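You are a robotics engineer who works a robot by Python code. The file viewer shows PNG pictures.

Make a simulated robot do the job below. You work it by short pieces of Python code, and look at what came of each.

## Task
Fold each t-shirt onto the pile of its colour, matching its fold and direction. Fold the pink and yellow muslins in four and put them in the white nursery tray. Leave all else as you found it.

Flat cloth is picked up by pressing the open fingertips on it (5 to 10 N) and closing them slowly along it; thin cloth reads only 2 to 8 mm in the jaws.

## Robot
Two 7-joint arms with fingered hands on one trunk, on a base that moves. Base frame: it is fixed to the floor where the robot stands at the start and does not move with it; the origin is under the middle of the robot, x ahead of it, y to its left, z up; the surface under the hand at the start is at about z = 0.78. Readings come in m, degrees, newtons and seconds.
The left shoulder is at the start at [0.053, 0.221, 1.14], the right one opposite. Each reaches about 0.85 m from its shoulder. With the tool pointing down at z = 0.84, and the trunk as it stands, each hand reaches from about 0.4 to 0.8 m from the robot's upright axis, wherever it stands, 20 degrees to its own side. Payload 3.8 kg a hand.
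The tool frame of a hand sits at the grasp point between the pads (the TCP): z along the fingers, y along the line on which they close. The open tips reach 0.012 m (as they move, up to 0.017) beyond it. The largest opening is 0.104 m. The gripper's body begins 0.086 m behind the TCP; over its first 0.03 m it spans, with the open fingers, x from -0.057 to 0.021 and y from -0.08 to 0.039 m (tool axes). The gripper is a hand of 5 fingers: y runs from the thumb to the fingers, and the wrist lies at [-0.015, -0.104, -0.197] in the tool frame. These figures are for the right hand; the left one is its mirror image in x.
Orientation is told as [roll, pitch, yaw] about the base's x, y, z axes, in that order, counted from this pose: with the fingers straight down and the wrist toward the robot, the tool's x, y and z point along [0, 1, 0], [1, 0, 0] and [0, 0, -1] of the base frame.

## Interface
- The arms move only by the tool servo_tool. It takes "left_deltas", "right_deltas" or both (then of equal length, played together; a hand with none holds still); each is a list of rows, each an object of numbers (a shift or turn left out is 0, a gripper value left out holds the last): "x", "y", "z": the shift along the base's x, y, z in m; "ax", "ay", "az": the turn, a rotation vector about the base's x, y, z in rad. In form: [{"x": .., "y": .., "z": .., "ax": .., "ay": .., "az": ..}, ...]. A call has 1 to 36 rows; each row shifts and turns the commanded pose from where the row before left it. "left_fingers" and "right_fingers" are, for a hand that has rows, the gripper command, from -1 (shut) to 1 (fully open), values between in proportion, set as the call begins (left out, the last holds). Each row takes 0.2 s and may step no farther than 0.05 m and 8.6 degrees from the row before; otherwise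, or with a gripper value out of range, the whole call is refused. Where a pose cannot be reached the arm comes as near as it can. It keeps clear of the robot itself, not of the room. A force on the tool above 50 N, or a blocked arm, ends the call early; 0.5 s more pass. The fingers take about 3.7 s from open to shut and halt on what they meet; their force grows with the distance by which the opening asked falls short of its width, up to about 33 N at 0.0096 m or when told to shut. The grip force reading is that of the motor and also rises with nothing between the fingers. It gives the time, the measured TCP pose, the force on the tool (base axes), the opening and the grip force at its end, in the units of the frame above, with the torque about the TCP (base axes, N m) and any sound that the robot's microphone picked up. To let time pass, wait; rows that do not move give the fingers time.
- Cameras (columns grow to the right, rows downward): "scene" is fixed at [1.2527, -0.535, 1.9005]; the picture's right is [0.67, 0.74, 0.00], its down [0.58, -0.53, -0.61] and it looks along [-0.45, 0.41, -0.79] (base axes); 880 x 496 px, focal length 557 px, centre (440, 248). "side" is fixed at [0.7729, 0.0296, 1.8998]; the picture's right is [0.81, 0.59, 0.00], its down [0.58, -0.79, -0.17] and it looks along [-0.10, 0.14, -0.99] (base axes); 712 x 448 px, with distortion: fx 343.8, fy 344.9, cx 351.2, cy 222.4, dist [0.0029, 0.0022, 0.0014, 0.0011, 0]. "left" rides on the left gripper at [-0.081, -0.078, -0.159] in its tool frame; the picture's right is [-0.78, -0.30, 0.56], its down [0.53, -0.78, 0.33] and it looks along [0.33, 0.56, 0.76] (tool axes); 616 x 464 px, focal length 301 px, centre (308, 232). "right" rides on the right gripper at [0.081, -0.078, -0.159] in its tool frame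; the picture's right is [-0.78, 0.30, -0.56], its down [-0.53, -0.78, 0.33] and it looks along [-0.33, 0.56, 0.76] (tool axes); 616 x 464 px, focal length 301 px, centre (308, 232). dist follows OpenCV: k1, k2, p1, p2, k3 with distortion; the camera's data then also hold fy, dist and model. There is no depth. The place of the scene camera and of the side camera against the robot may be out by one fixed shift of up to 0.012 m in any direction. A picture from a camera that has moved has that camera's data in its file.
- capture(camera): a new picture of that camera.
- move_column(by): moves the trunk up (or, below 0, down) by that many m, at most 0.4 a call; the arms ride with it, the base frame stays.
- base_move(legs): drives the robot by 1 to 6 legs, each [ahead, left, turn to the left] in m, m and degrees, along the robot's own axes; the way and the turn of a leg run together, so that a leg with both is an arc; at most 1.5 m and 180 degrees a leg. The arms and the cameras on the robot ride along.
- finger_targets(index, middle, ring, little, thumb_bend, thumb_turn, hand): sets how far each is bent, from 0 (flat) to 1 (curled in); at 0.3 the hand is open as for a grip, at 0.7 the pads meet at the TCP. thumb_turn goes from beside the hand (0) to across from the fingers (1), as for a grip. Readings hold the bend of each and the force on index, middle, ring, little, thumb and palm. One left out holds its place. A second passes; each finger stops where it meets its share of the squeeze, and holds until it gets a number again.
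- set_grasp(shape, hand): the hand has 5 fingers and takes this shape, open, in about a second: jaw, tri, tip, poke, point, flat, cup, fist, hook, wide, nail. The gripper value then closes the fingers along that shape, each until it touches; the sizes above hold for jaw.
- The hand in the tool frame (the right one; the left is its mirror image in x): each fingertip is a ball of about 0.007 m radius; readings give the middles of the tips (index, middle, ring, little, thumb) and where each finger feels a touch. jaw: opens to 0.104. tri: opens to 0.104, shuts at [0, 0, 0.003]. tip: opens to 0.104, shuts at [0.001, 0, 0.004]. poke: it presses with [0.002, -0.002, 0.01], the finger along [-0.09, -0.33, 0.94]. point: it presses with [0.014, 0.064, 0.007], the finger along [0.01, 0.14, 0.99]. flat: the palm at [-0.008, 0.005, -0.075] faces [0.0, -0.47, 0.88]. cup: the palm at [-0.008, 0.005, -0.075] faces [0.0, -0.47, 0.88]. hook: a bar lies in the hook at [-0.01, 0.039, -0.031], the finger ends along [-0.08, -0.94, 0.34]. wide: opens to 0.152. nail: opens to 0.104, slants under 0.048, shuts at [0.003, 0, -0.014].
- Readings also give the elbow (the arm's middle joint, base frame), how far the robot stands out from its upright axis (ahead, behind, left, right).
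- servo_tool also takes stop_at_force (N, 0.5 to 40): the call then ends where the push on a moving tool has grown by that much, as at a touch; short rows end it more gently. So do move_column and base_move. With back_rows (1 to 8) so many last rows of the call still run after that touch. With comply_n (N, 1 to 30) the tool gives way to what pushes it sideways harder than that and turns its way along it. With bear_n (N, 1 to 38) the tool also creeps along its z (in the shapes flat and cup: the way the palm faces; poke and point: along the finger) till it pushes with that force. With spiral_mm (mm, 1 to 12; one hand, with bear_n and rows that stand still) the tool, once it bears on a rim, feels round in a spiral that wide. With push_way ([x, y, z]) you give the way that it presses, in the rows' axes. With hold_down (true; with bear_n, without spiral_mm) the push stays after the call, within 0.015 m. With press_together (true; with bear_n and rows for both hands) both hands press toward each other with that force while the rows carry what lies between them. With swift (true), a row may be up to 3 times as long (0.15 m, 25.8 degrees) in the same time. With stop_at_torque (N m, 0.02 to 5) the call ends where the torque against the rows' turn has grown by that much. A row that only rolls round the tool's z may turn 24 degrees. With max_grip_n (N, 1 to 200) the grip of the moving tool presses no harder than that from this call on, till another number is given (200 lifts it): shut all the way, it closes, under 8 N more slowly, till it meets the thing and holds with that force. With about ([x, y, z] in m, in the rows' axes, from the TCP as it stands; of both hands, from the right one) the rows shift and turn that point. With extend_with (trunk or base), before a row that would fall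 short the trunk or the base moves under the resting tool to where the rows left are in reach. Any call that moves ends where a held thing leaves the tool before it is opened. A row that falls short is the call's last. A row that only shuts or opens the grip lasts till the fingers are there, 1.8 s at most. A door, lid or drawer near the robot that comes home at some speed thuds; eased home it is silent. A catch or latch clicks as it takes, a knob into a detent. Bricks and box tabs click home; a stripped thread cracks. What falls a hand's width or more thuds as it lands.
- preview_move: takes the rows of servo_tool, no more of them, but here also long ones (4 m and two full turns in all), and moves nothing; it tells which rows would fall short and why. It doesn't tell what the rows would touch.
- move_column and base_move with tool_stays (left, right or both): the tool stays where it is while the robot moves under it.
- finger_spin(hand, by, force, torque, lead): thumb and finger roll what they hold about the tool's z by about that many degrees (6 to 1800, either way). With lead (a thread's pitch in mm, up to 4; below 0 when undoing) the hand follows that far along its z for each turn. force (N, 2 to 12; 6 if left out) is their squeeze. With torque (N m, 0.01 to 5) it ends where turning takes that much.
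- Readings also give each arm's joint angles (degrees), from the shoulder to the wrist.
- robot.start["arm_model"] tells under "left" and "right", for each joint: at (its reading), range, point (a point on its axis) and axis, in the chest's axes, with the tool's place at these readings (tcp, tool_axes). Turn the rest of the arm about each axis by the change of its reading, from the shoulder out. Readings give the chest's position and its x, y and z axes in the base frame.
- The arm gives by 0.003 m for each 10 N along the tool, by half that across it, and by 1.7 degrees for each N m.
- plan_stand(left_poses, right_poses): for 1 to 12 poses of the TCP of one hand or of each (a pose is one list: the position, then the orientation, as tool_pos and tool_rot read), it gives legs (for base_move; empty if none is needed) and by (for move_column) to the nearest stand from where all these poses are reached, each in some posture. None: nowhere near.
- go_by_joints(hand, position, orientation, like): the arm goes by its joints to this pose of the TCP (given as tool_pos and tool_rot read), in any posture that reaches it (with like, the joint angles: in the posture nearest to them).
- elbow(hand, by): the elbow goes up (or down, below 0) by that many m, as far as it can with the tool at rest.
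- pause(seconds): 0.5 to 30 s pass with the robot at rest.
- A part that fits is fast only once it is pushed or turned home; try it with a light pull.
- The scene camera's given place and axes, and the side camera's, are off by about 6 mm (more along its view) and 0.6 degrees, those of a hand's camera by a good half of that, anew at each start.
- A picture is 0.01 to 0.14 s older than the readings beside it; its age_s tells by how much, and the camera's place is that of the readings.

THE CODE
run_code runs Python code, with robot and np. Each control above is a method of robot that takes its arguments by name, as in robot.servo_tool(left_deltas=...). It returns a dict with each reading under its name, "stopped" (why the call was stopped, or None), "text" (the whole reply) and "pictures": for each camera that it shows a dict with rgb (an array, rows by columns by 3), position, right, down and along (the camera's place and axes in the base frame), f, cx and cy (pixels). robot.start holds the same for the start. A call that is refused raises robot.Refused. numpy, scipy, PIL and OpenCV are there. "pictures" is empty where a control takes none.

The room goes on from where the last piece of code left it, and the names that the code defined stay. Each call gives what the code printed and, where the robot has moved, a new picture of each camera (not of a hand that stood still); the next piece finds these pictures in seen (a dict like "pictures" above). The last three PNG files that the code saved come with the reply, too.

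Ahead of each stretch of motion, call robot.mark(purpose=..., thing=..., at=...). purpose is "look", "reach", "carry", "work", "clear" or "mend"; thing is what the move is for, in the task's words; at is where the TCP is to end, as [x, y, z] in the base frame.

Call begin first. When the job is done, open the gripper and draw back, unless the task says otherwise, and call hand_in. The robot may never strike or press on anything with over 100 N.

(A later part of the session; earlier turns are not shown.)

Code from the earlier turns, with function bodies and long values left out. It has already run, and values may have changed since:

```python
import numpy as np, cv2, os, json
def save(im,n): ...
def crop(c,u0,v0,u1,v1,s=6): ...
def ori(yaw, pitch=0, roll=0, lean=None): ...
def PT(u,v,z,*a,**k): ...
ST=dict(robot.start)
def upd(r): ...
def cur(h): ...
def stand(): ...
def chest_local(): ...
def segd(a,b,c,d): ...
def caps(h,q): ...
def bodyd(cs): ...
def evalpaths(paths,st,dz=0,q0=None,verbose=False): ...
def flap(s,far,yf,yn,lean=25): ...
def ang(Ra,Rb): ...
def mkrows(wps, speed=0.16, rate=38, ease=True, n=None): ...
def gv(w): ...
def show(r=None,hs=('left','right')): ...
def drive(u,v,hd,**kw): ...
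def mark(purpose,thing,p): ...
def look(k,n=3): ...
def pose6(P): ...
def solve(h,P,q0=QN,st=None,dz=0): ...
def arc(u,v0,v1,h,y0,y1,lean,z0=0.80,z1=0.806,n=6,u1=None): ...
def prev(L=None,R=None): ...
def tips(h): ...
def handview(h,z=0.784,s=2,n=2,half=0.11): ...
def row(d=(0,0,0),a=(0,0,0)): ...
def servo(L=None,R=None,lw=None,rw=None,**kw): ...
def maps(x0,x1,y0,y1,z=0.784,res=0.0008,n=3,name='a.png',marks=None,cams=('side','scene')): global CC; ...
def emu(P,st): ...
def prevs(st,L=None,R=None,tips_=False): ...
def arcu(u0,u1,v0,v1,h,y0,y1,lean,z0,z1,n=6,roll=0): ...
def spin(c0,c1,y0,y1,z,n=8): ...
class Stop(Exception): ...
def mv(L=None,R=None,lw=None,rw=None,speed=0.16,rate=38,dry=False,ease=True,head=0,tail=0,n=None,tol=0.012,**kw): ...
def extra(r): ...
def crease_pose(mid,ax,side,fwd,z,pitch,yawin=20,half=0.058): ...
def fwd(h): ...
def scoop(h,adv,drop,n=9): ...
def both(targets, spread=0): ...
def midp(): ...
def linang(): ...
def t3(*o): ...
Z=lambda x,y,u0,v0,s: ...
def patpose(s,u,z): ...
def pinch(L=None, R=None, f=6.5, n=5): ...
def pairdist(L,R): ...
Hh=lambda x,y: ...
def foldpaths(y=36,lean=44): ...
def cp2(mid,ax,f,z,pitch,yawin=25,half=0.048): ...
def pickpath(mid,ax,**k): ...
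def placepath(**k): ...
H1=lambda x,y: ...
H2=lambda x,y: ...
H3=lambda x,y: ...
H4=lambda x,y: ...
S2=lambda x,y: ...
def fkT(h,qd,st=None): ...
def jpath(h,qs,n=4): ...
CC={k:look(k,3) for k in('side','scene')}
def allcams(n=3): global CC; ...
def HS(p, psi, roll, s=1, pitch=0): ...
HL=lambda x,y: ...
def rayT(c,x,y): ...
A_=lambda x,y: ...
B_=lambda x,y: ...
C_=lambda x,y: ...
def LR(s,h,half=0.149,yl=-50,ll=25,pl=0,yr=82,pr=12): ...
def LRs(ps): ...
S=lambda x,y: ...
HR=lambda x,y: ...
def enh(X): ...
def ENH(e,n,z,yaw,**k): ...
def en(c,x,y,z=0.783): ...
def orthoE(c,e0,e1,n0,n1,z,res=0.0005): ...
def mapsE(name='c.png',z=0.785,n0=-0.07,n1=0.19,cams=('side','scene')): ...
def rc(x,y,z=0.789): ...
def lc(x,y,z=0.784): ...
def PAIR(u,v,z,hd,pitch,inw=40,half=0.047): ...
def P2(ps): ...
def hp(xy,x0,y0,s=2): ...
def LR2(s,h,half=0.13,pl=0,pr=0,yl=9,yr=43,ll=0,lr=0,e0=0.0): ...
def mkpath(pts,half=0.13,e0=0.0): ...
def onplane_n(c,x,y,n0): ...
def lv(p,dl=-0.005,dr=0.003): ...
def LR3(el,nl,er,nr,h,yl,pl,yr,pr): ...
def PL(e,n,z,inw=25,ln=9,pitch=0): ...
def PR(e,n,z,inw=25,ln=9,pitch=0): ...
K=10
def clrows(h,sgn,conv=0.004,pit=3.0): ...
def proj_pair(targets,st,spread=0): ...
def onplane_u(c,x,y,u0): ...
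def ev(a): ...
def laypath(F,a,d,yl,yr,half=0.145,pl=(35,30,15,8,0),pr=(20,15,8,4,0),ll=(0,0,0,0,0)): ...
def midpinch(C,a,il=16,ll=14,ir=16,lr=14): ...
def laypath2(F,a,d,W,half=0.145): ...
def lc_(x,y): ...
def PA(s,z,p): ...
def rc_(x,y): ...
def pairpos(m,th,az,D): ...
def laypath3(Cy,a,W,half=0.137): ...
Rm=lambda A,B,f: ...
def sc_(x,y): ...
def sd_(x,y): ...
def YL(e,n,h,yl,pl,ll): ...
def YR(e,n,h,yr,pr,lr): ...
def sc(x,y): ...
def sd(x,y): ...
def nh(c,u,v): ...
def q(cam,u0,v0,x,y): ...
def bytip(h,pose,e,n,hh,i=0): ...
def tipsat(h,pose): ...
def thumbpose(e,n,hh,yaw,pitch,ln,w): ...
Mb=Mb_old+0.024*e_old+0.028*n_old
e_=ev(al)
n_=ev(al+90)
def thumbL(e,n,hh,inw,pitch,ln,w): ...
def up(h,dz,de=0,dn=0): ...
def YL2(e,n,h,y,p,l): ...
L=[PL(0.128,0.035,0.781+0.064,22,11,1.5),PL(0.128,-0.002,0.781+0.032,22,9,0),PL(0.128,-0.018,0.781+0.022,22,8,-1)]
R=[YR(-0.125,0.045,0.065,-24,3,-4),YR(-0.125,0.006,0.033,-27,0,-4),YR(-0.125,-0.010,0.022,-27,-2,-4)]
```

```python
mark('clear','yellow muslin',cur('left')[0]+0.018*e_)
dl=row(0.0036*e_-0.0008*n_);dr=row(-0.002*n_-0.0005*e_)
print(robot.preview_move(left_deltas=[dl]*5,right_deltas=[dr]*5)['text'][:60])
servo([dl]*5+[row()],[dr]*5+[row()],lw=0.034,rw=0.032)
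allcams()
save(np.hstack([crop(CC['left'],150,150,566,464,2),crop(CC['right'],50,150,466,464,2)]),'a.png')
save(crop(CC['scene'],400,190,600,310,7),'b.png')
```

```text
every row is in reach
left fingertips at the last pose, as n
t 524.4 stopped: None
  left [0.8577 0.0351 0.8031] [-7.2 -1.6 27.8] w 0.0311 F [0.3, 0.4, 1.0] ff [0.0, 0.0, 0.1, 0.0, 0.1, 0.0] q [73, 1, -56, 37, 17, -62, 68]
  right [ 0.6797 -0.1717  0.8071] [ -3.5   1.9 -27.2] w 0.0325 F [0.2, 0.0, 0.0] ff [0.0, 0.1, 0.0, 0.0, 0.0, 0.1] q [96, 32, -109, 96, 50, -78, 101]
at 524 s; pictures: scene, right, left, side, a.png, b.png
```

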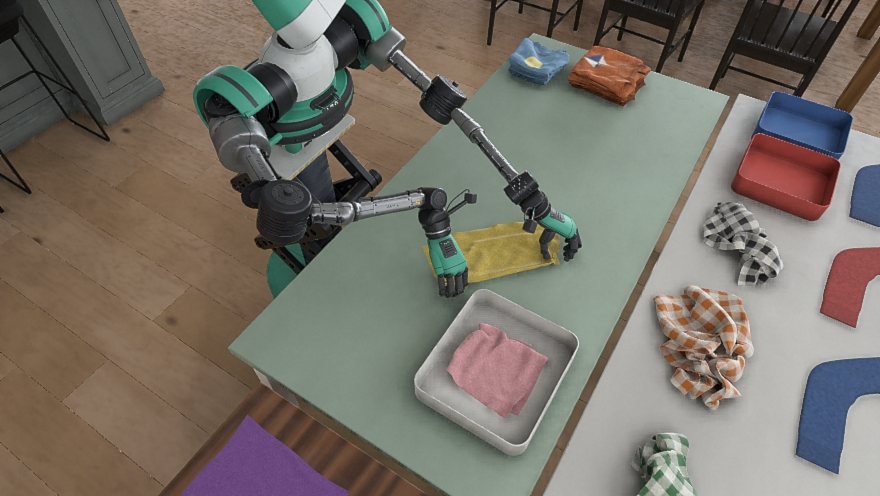

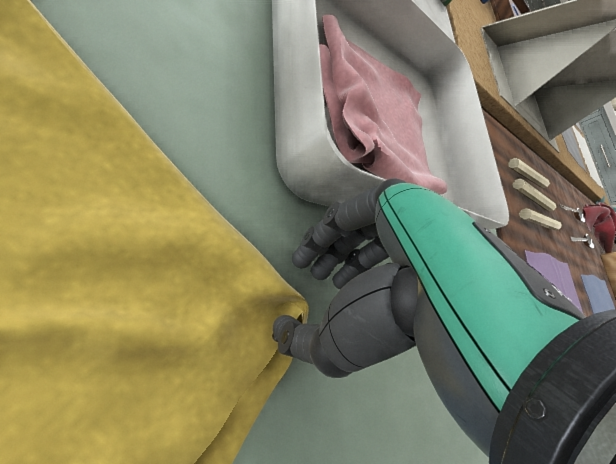

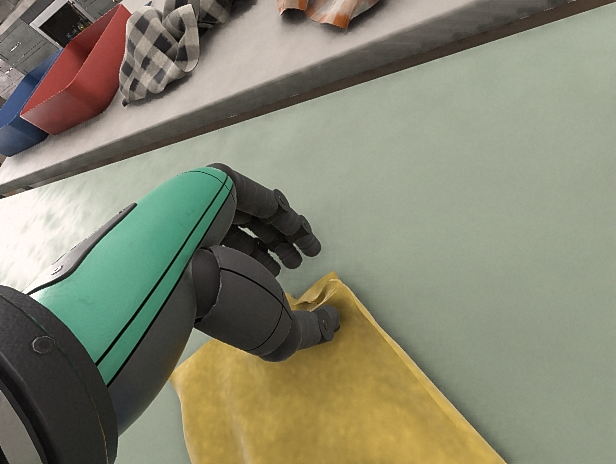

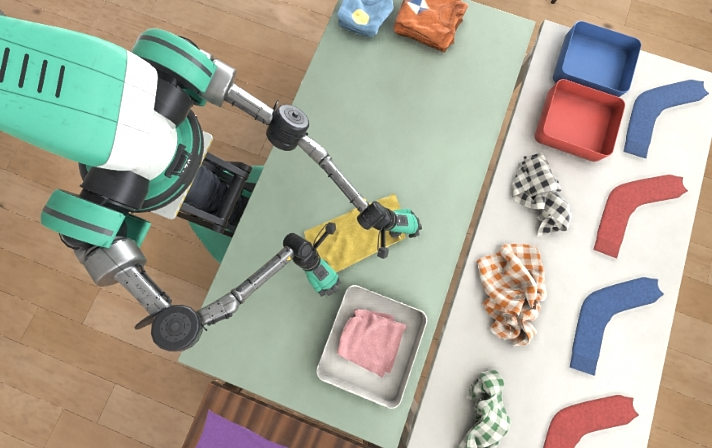

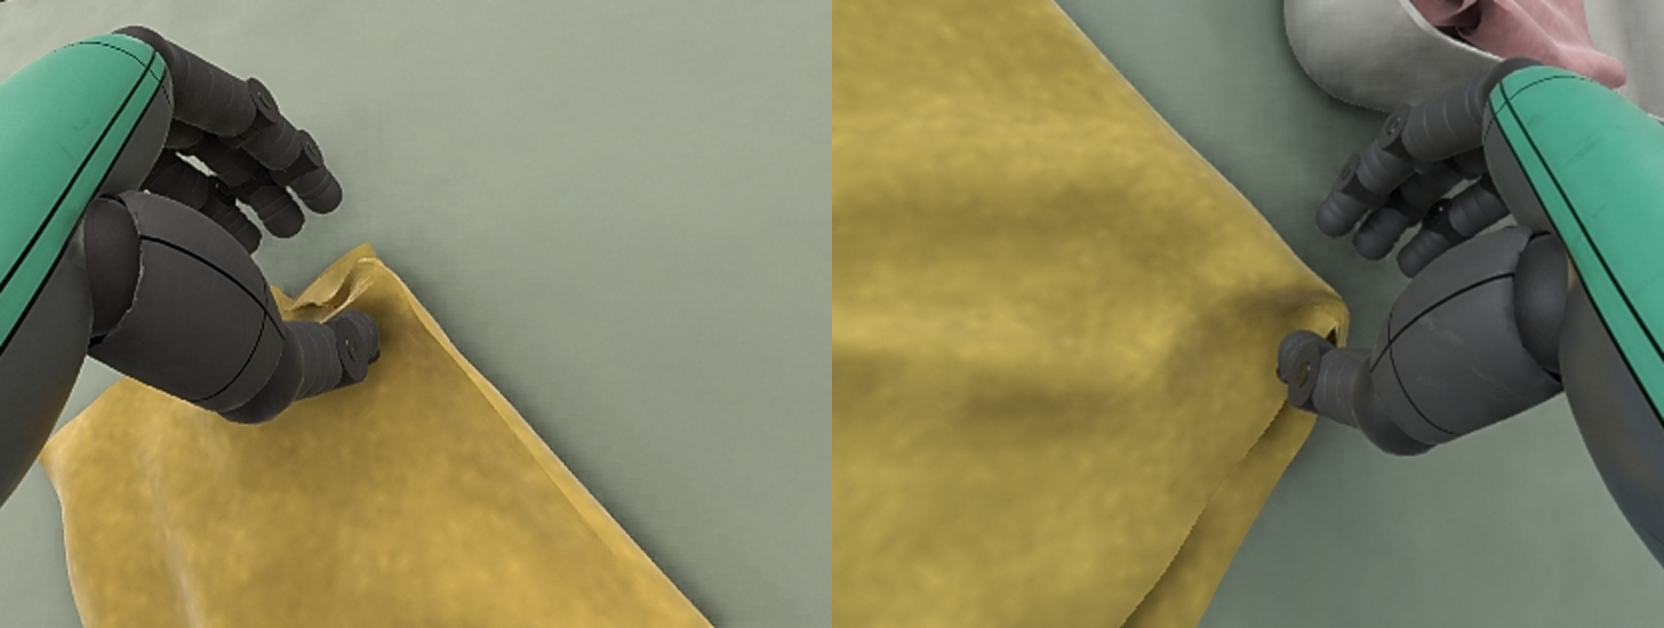

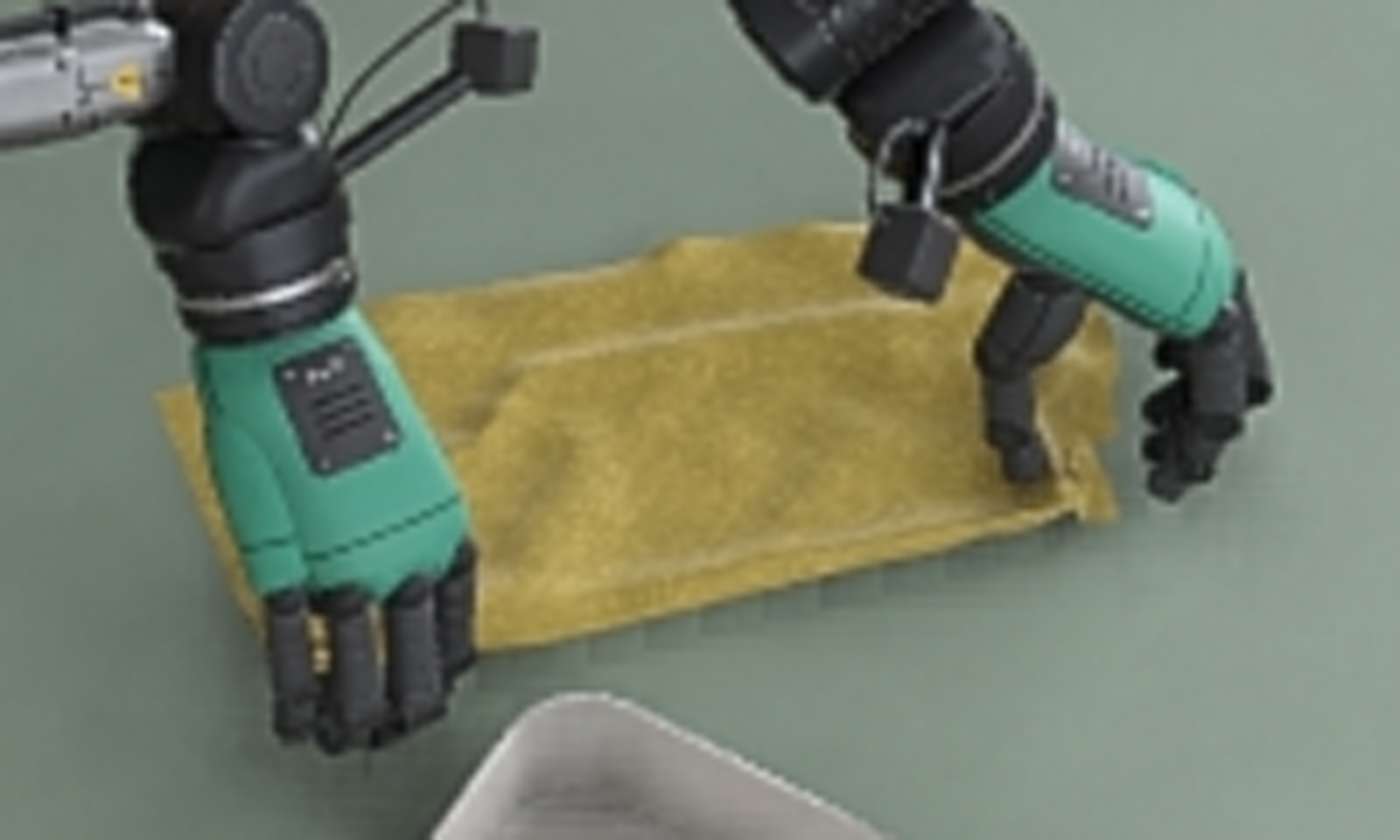

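```python
Lu=up('left',0.035);Ru=up('right',0.035,0,0.004)
Mb=Mb+0.003*e_-0.027*n_;al=45.1;e_=ev(al);n_=ev(al+90)
L=[Lu,PL(0.075,0.10,0.85,19,12),PL(0.0,0.131,0.824,16,14)]
R=[Ru,YR(-0.07,0.03,0.068,16,0,3),PR(0.004,0.029,0.831,16,14)]
wps={'left':[cur('left')]+L,'right':[cur('right')]+R};_,ps=mkrows(wps,0.14,40)
def body(pose,s): return [pose[0]+pose[1]@np.array(o) for o in[(s*0.081,-0.078,-0.159),(s*0.04,-0.09,-0.17),(-s*0.015,-0.104,-0.197),(-s*0.015,-0.03,-0.11),(0,0.03,-0.06),(0,-0.03,0),(0,0.03,0)]]
print([min(np.linalg.norm(p-q) for p in body(a,-1) for q in body(b,1)).round(3) for a,b in zip(ps['left'],ps['right'])])
print(mv(L,R,speed=0.14,rate=40,dry=True))
```

```text
[np.float64(0.12), np.float64(0.121), np.float64(0.123), np.float64(0.127), np.float64(0.121), np.float64(0.111), np.float64(0.096), np.float64(0.082), np.float64(0.075), np.float64(0.067), np.float64(0.053), np.float64(0.044), np.float64(0.049), np.float64(0.062), np.float64(0.07)]
rows 14 every row is in reach
True
at 524 s; pictures: scene, side
```

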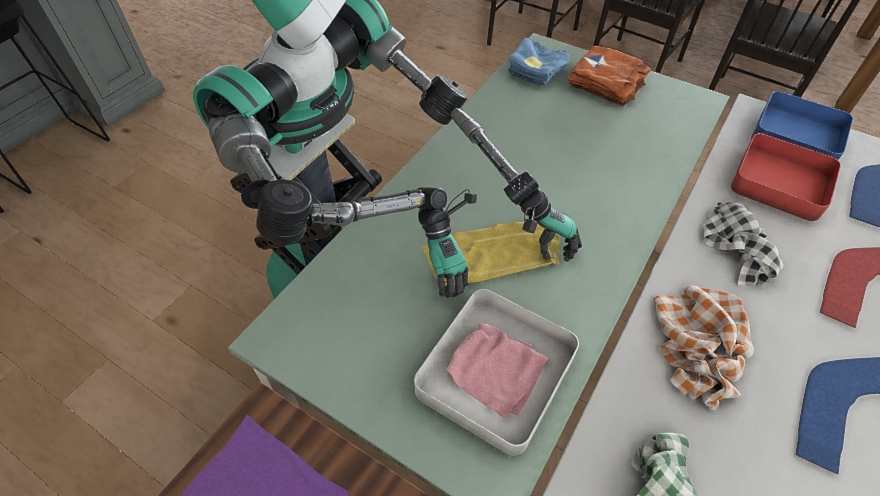

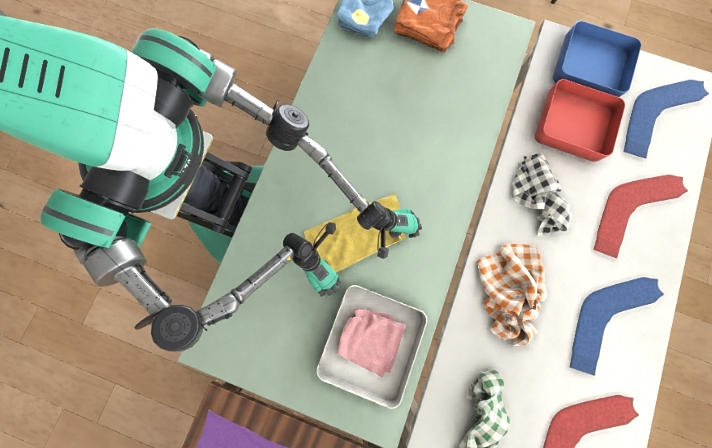

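```python
L=[Lu,PL(0.13,0.08,0.85,20,14),PL(0.075,0.155,0.845,17,18),PL(0.0,0.131,0.824,16,14)]
R=[Ru,YR(-0.08,0.015,0.068,10,0,3),PR(-0.02,0.02,0.848,5,13),PR(0.004,0.029,0.831,16,14)]
wps={'left':[cur('left')]+L,'right':[cur('right')]+R};_,ps=mkrows(wps,0.14,40)
dm=[min(np.linalg.norm(p-q) for p in body(a,-1) for q in body(b,1)).round(3) for a,b in zip(ps['left'],ps['right'])];print(np.array(dm))
assert min(dm)>0.062
mark('reach','yellow muslin',R[-1])
mv(L,R,lw=0.061,rw=0.061,speed=0.14,rate=40)
allcams()
cl,a=handview('left',z=0.786);cr,b=handview('right',z=0.786)
save(np.hstack([a[250:928,400:1232],b[250:928,0:832]]),'a.png')
save(np.hstack([orthoE(c,-0.2,0.21,-0.04,0.20,0.786,0.0005) for c in(CC['scene'],CC['side'],cl,cr)]),'c.png')
for h in('left','right'): print(h,[enh(t).tolist() for t in tips(h)])
```

```text
[0.12  0.121 0.123 0.132 0.137 0.139 0.135 0.133 0.128 0.118 0.113 0.115
 0.124 0.117 0.096 0.077 0.07 ]
t 527.9 stopped: None
  left [0.6767 0.0161 0.8241] [-13.3  -4.1  29.4] w 0.0616 F [-0.2, 0.6, 0.3] ff [0.1, 0.0, 0.0, 0.0, 0.0, 0.0] q [51, 26, -59, 104, 9, -90, 90]
  right [ 0.751  -0.0529  0.8312] [13.1 -3.6 60.8] w 0.0605 F [0.3, 0.1, 0.3] ff [0.0, 0.1, 0.0, 0.1, 0.0, 0.1] q [84, 17, -84, 48, 115, -55, -40]
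left [[0.034, 0.114, 0.043], [0.04, 0.13, 0.04], [0.044, 0.146, 0.04], [0.051, 0.162, 0.048], [-0.036, 0.14, 0.037]]
right [[0.038, 0.046, 0.05], [0.043, 0.031, 0.045], [0.048, 0.014, 0.047], [0.054, -0.002, 0.055], [-0.032, 0.02, 0.045]]
at 528 s; pictures: scene, right, left, side, a.png, c.png
```

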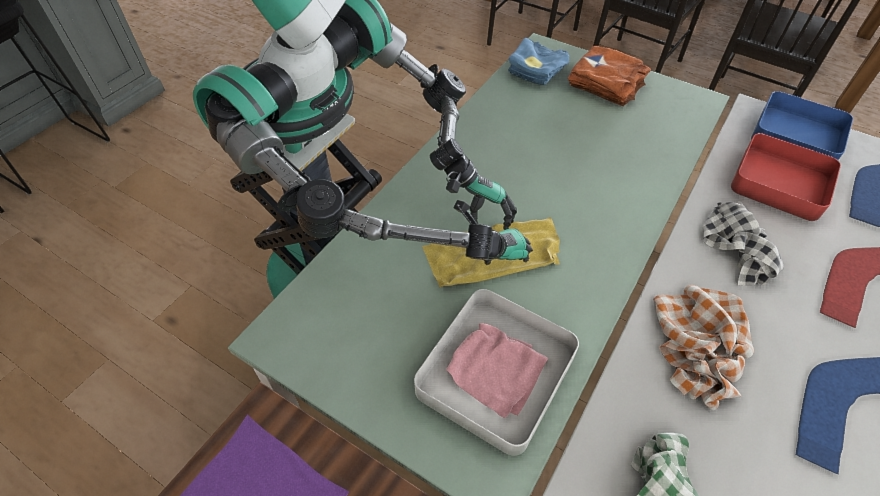

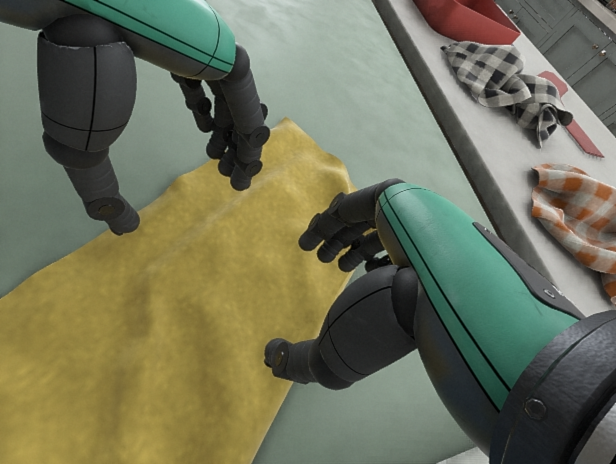

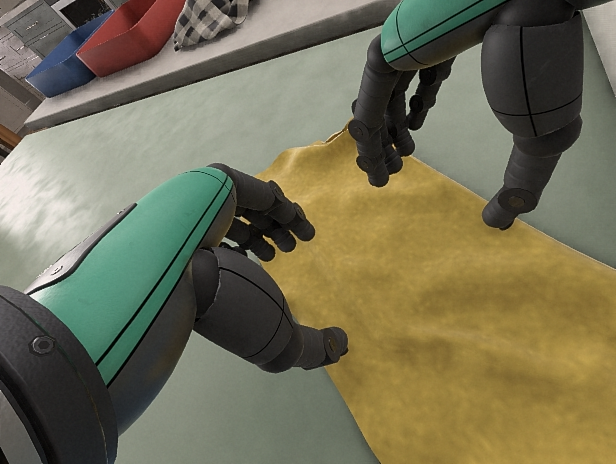

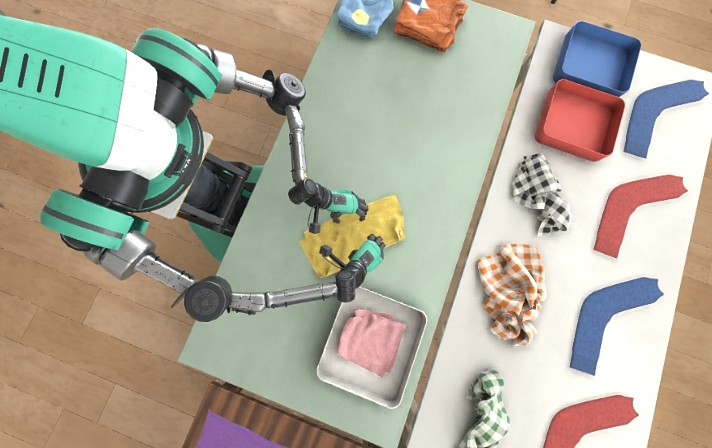

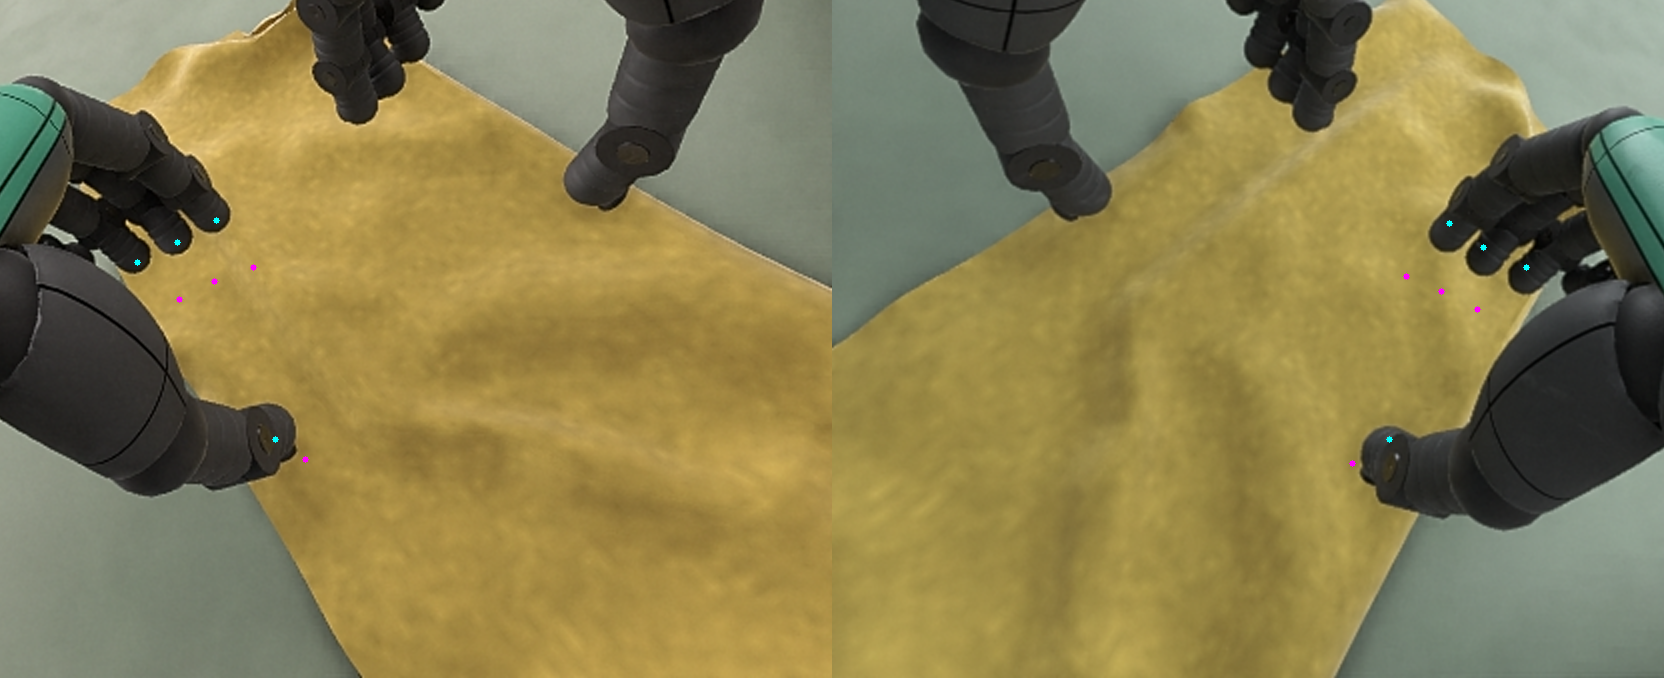

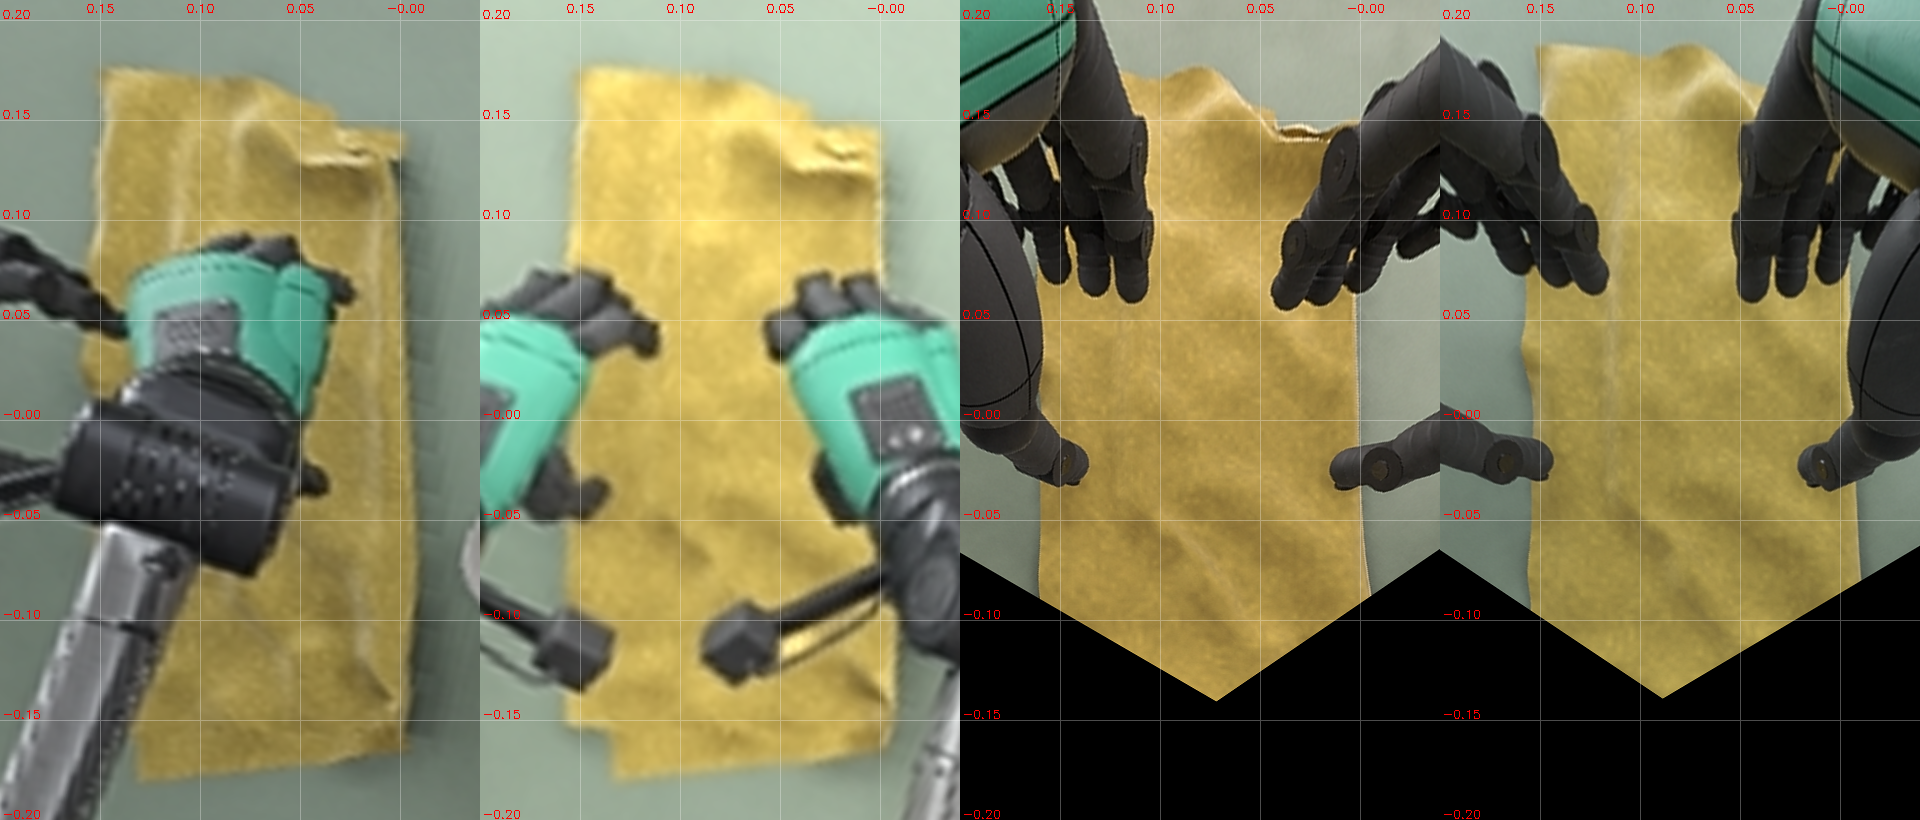

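```python
print(K)
dl=-0.008*n_+np.array([0,0,-0.031]);dr=-0.006*n_+np.array([0,0,-0.031])
print(robot.preview_move(left_deltas=[row(dl),row((0,0,-0.008))],right_deltas=[row(dr),row((0,0,-0.008))])['text'][:24])
mark('reach','yellow muslin',cur('right')[0]+dr)
servo([row(dl*0.6),row(dl*0.4),row(),row()],[row(dr*0.6),row(dr*0.4),row(),row()],bear_n=7.5)
for h in('left','right'): print(h,[enh(t).tolist() for t in tips(h)])
```

```text
10
every row is in reach
le
t 529.2 stopped: None
  left [0.6826 0.0099 0.7935] [-13.6  -3.7  29.4] w 0.061 F [-1.1, 1.5, 7.9] ff [0.0, 0.1, 0.0, 0.1, 0.1, 0.0] q [49, 24, -60, 99, 7, -85, 91]
  right [ 0.7543 -0.0556  0.7996] [12.9 -3.4 60.8] w 0.0608 F [1.2, -0.2, 10.5] ff [0.0, 0.0, 0.1, 0.0, 4.0, 0.0] q [80, 13, -83, 40, 115, -55, -46]
left [[0.034, 0.106, 0.012], [0.04, 0.121, 0.009], [0.044, 0.137, 0.009], [0.051, 0.153, 0.017], [-0.036, 0.131, 0.006]]
right [[0.039, 0.042, 0.019], [0.044, 0.027, 0.014], [0.049, 0.011, 0.015], [0.054, -0.006, 0.023], [-0.033, 0.016, 0.013]]
at 529 s; pictures: scene, right, left, side
```

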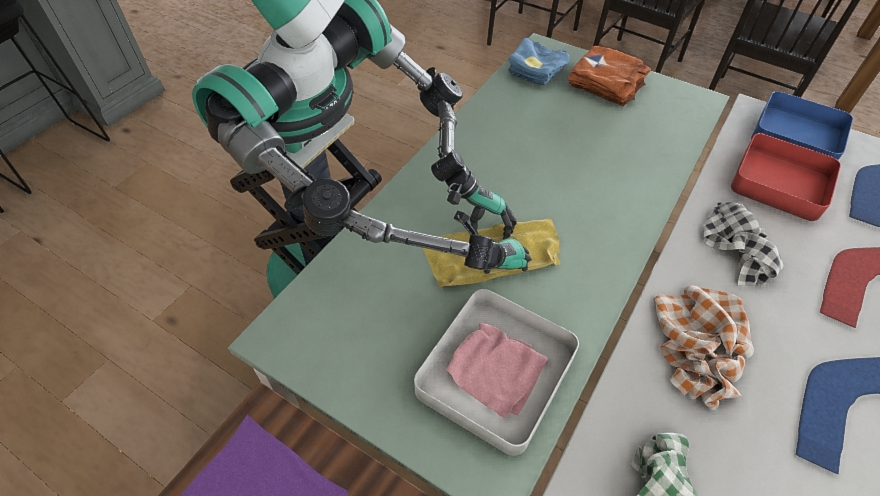

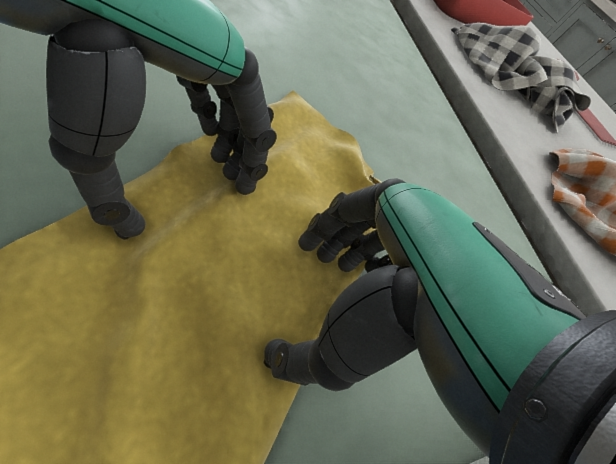

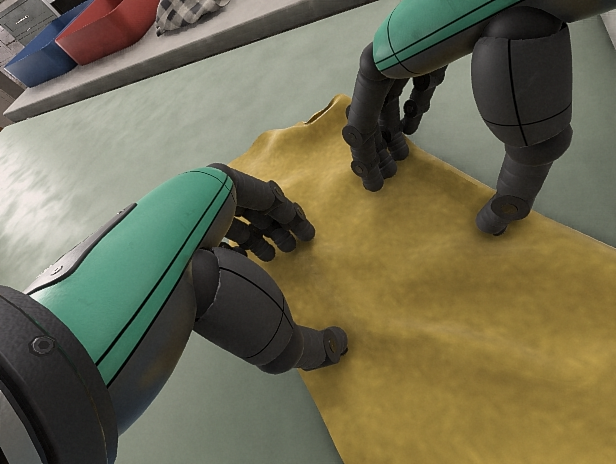

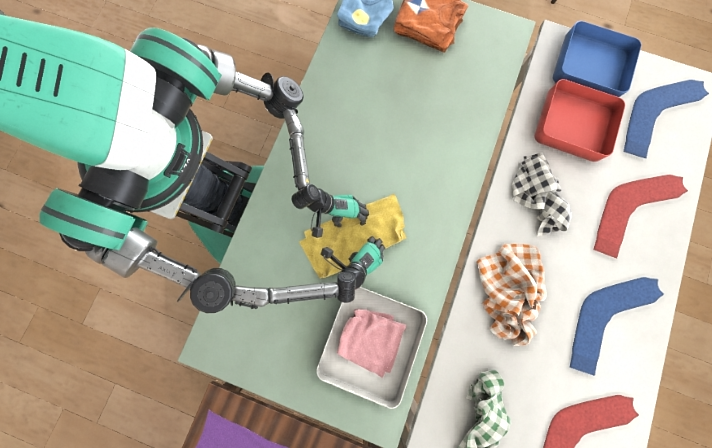

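```python
mark('work','yellow muslin',cur('right')[0]+[0,0,0.05])
servo(clrows('left',-1,conv=0.003),clrows('right',+1,conv=0.003),lw=0,rw=0,bear_n=7.5,max_grip_n=20)
print(ST['left_gripper_force'],ST['left_fingertips'],'\n',ST['right_gripper_force'],ST['right_fingertips'])
mv([up('left',0.05)],[up('right',0.05)],speed=0.06)
print(ST['left_gripper_force'],ST['left_fingertips'],'\n',ST['right_gripper_force'],ST['right_fingertips'])
allcams()
save(np.hstack([crop(CC['left'],200,100,616,464,2),crop(CC['right'],0,100,416,464,2)]),'a.png')
save(np.hstack([crop(CC['scene'],410,180,590,300,6),crop(CC['side'],285,175,425,295,6)]),'b.png')
```

```text
t 532.1 stopped: None
  left [0.6857 0.0075 0.794 ] [-13.5  -7.   29.2] w 0.0 F [0.1, 1.1, 7.6] ff [0.0, 1.5, 0.0, 0.0, 0.1, 0.1] q [49, 24, -62, 99, 3, -85, 92]
  right [ 0.7521 -0.0532  0.8016] [13.  -6.8 60.9] w 0.0 F [-0.7, 0.8, 8.0] ff [0.1, 0.0, 0.0, 0.0, 0.0, 0.0] q [79, 16, -81, 44, 116, -52, -47]
19.9 [[-0.0071, 0.0008, 0.0028], [0.0115, 0.0012, 0.0052], [0.0272, 0.0001, 0.0002], [0.0421, 0.0016, -0.0121], [-0.0007, -0.0133, 0.0039]] 
 10.4 [[0.0054, 0.0003, 0.0033], [-0.011, 0.0022, 0.0037], [-0.027, 0.0001, 0.0011], [-0.0425, 0.0015, -0.0117], [0.0016, -0.0155, 0.0045]]
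t 534.0 stopped: None
  left [0.6859 0.0081 0.8395] [-13.3  -6.8  29.2] w 0.0 F [0.2, 0.8, 0.3] ff [0.0, 0.0, 0.1, 0.0, 0.1, 0.0] q [52, 24, -59, 103, 6, -91, 88]
  right [ 0.7522 -0.055   0.8467] [13.2 -6.6 60.8] w 0.0 F [0.2, 0.0, 0.1] ff [0.1, 0.0, 0.0, 0.0, 0.0, 0.0] q [82, 20, -80, 51, 113, -54, -40]
19.8 [[-0.0071, 0.002, 0.0046], [0.0091, 0.001, 0.0048], [0.0272, 0.0001, 0.0002], [0.0421, 0.0016, -0.0121], [-0.001, -0.012, 0.0036]] 
 19.8 [[0.0068, 0.0009, 0.003], [-0.0089, 0.0011, 0.0053], [-0.0257, -0.0027, -0.001], [-0.0425, 0.0015, -0.0117], [0.0021, -0.0129, 0.0036]]
at 534 s; pictures: scene, right, left, side, a.png, b.png
```

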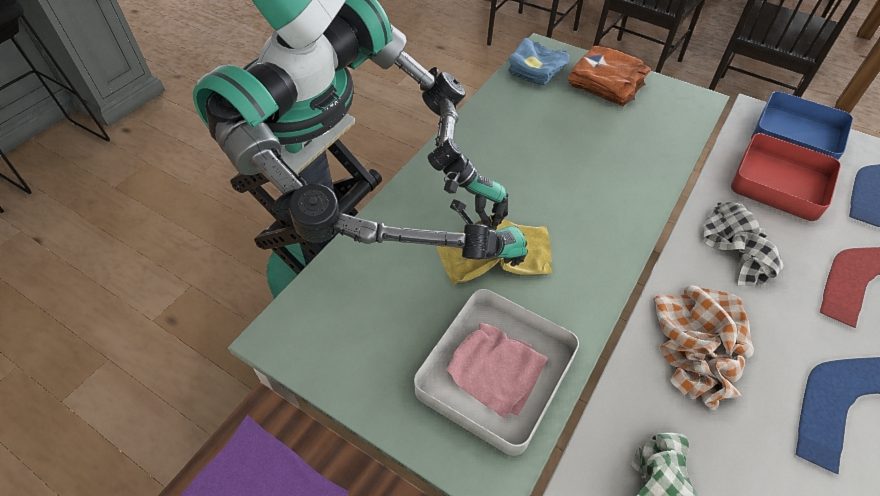

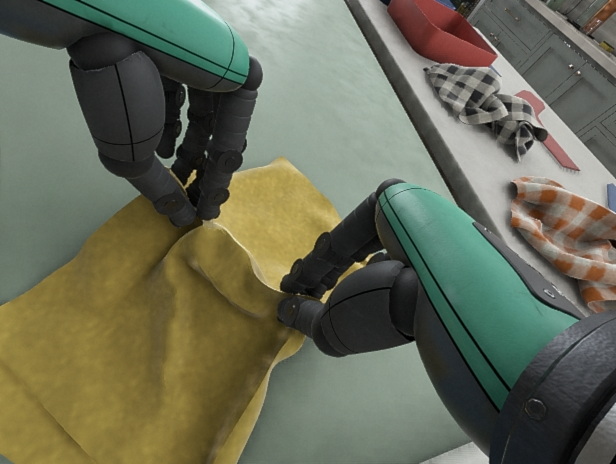

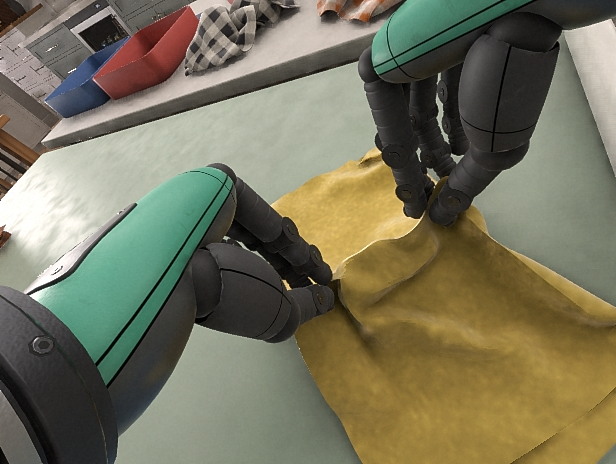

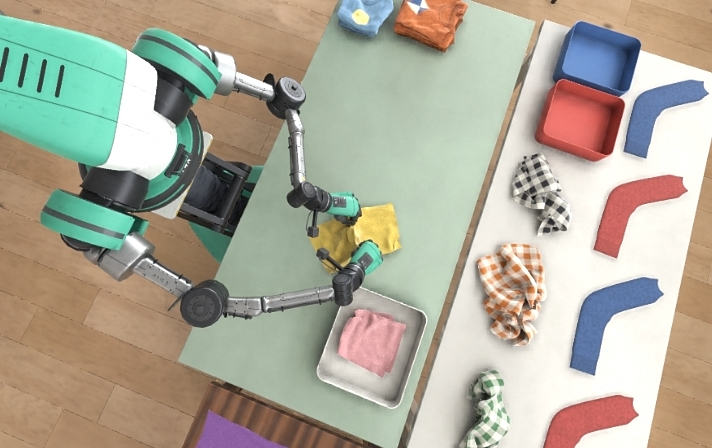

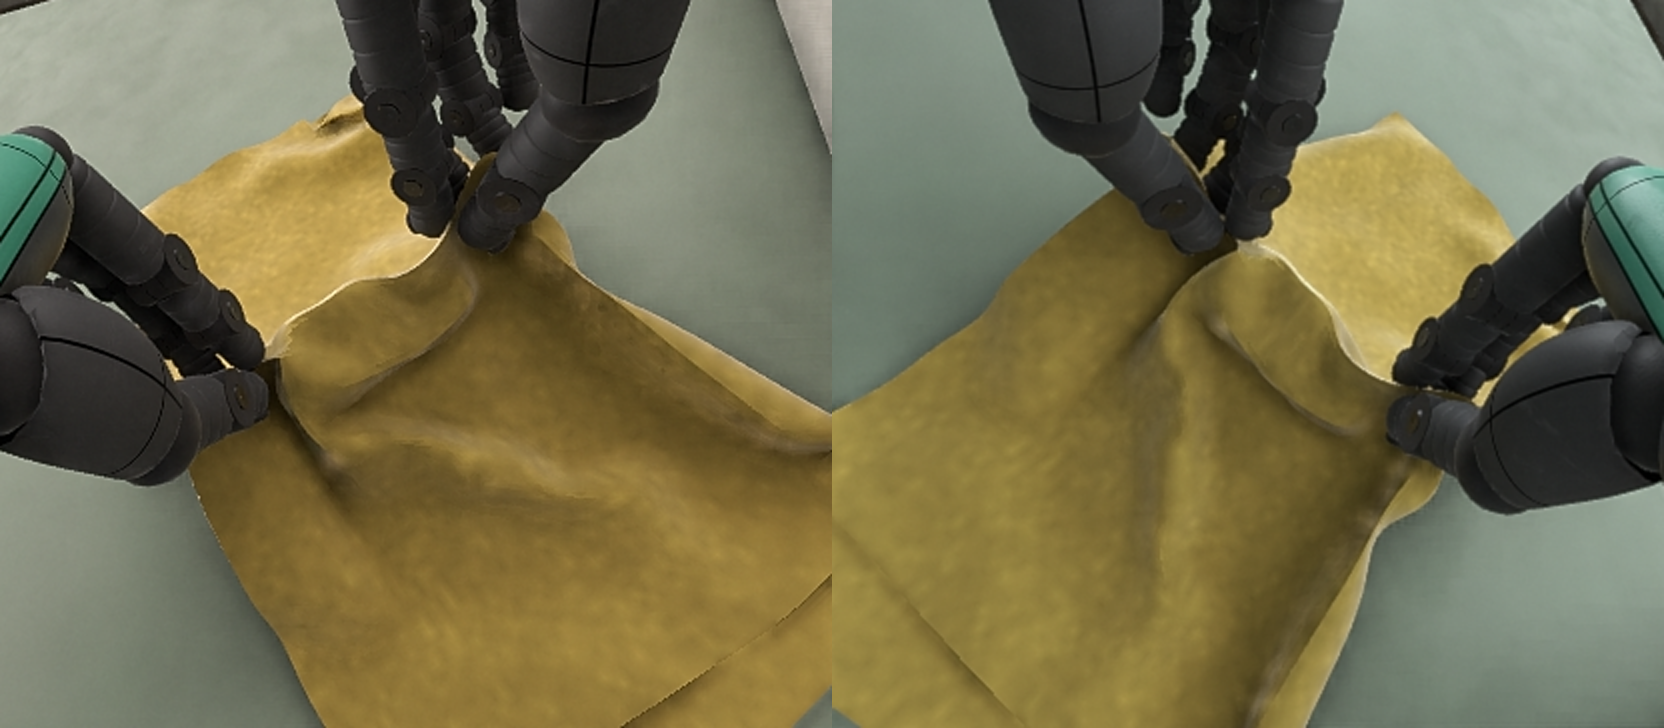

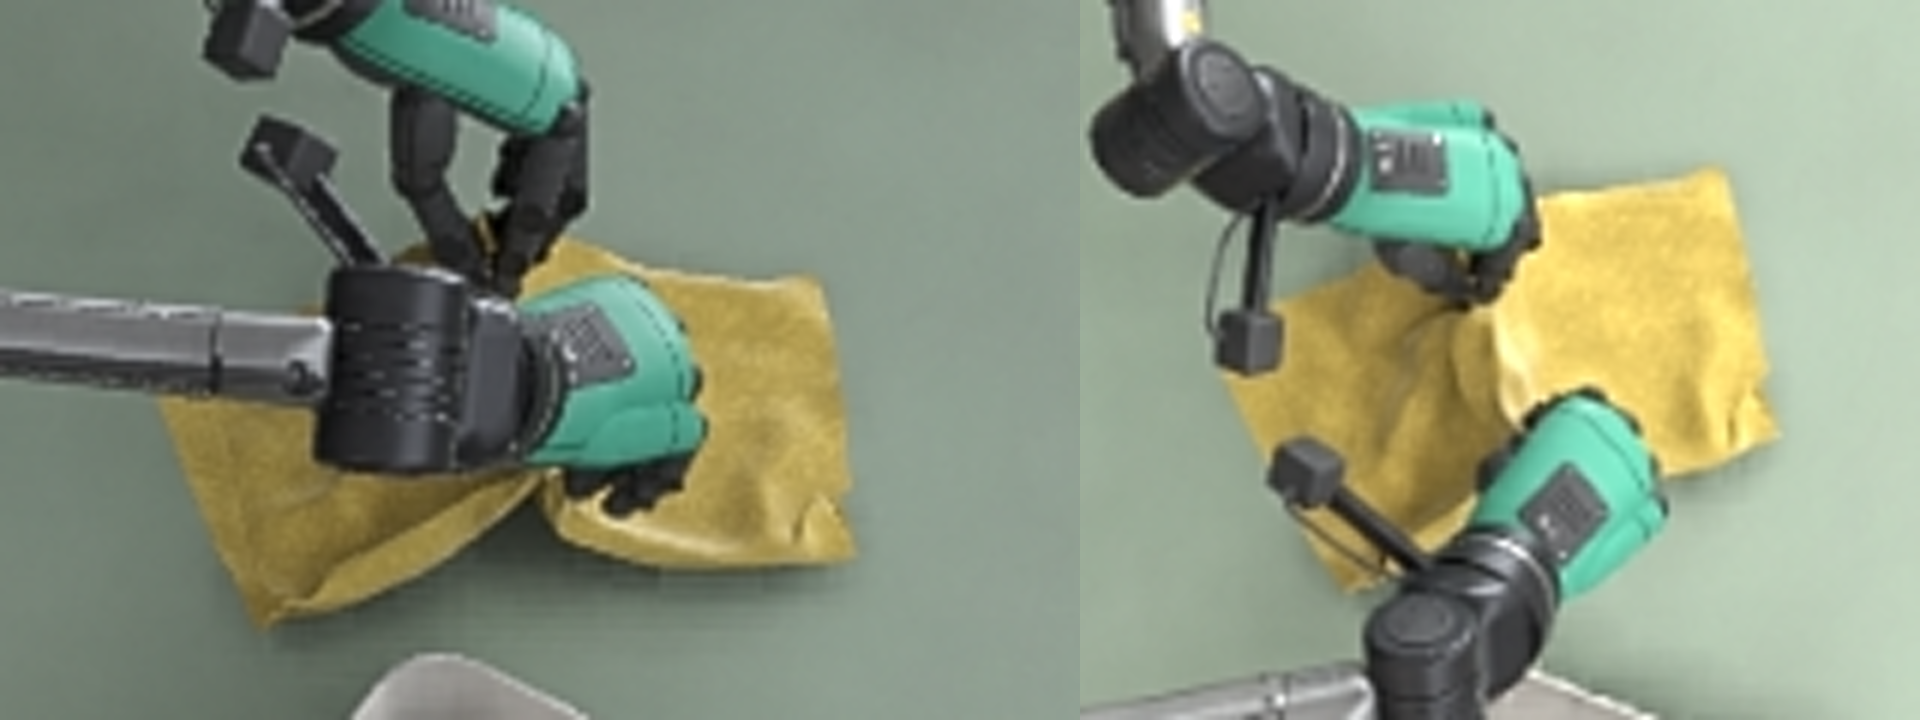

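```python
save(np.hstack([orthoE(c,-0.2,0.21,-0.04,0.20,0.785,0.0005) for c in(CC['scene'],CC['side'],CC['left'],CC['right'])]),'c.png')
print(enh(cur('left')[0]),enh(cur('right')[0]))
```

```text
[0.001 0.119 0.058] [0.003 0.027 0.066]
at 534 s; pictures: c.png
```

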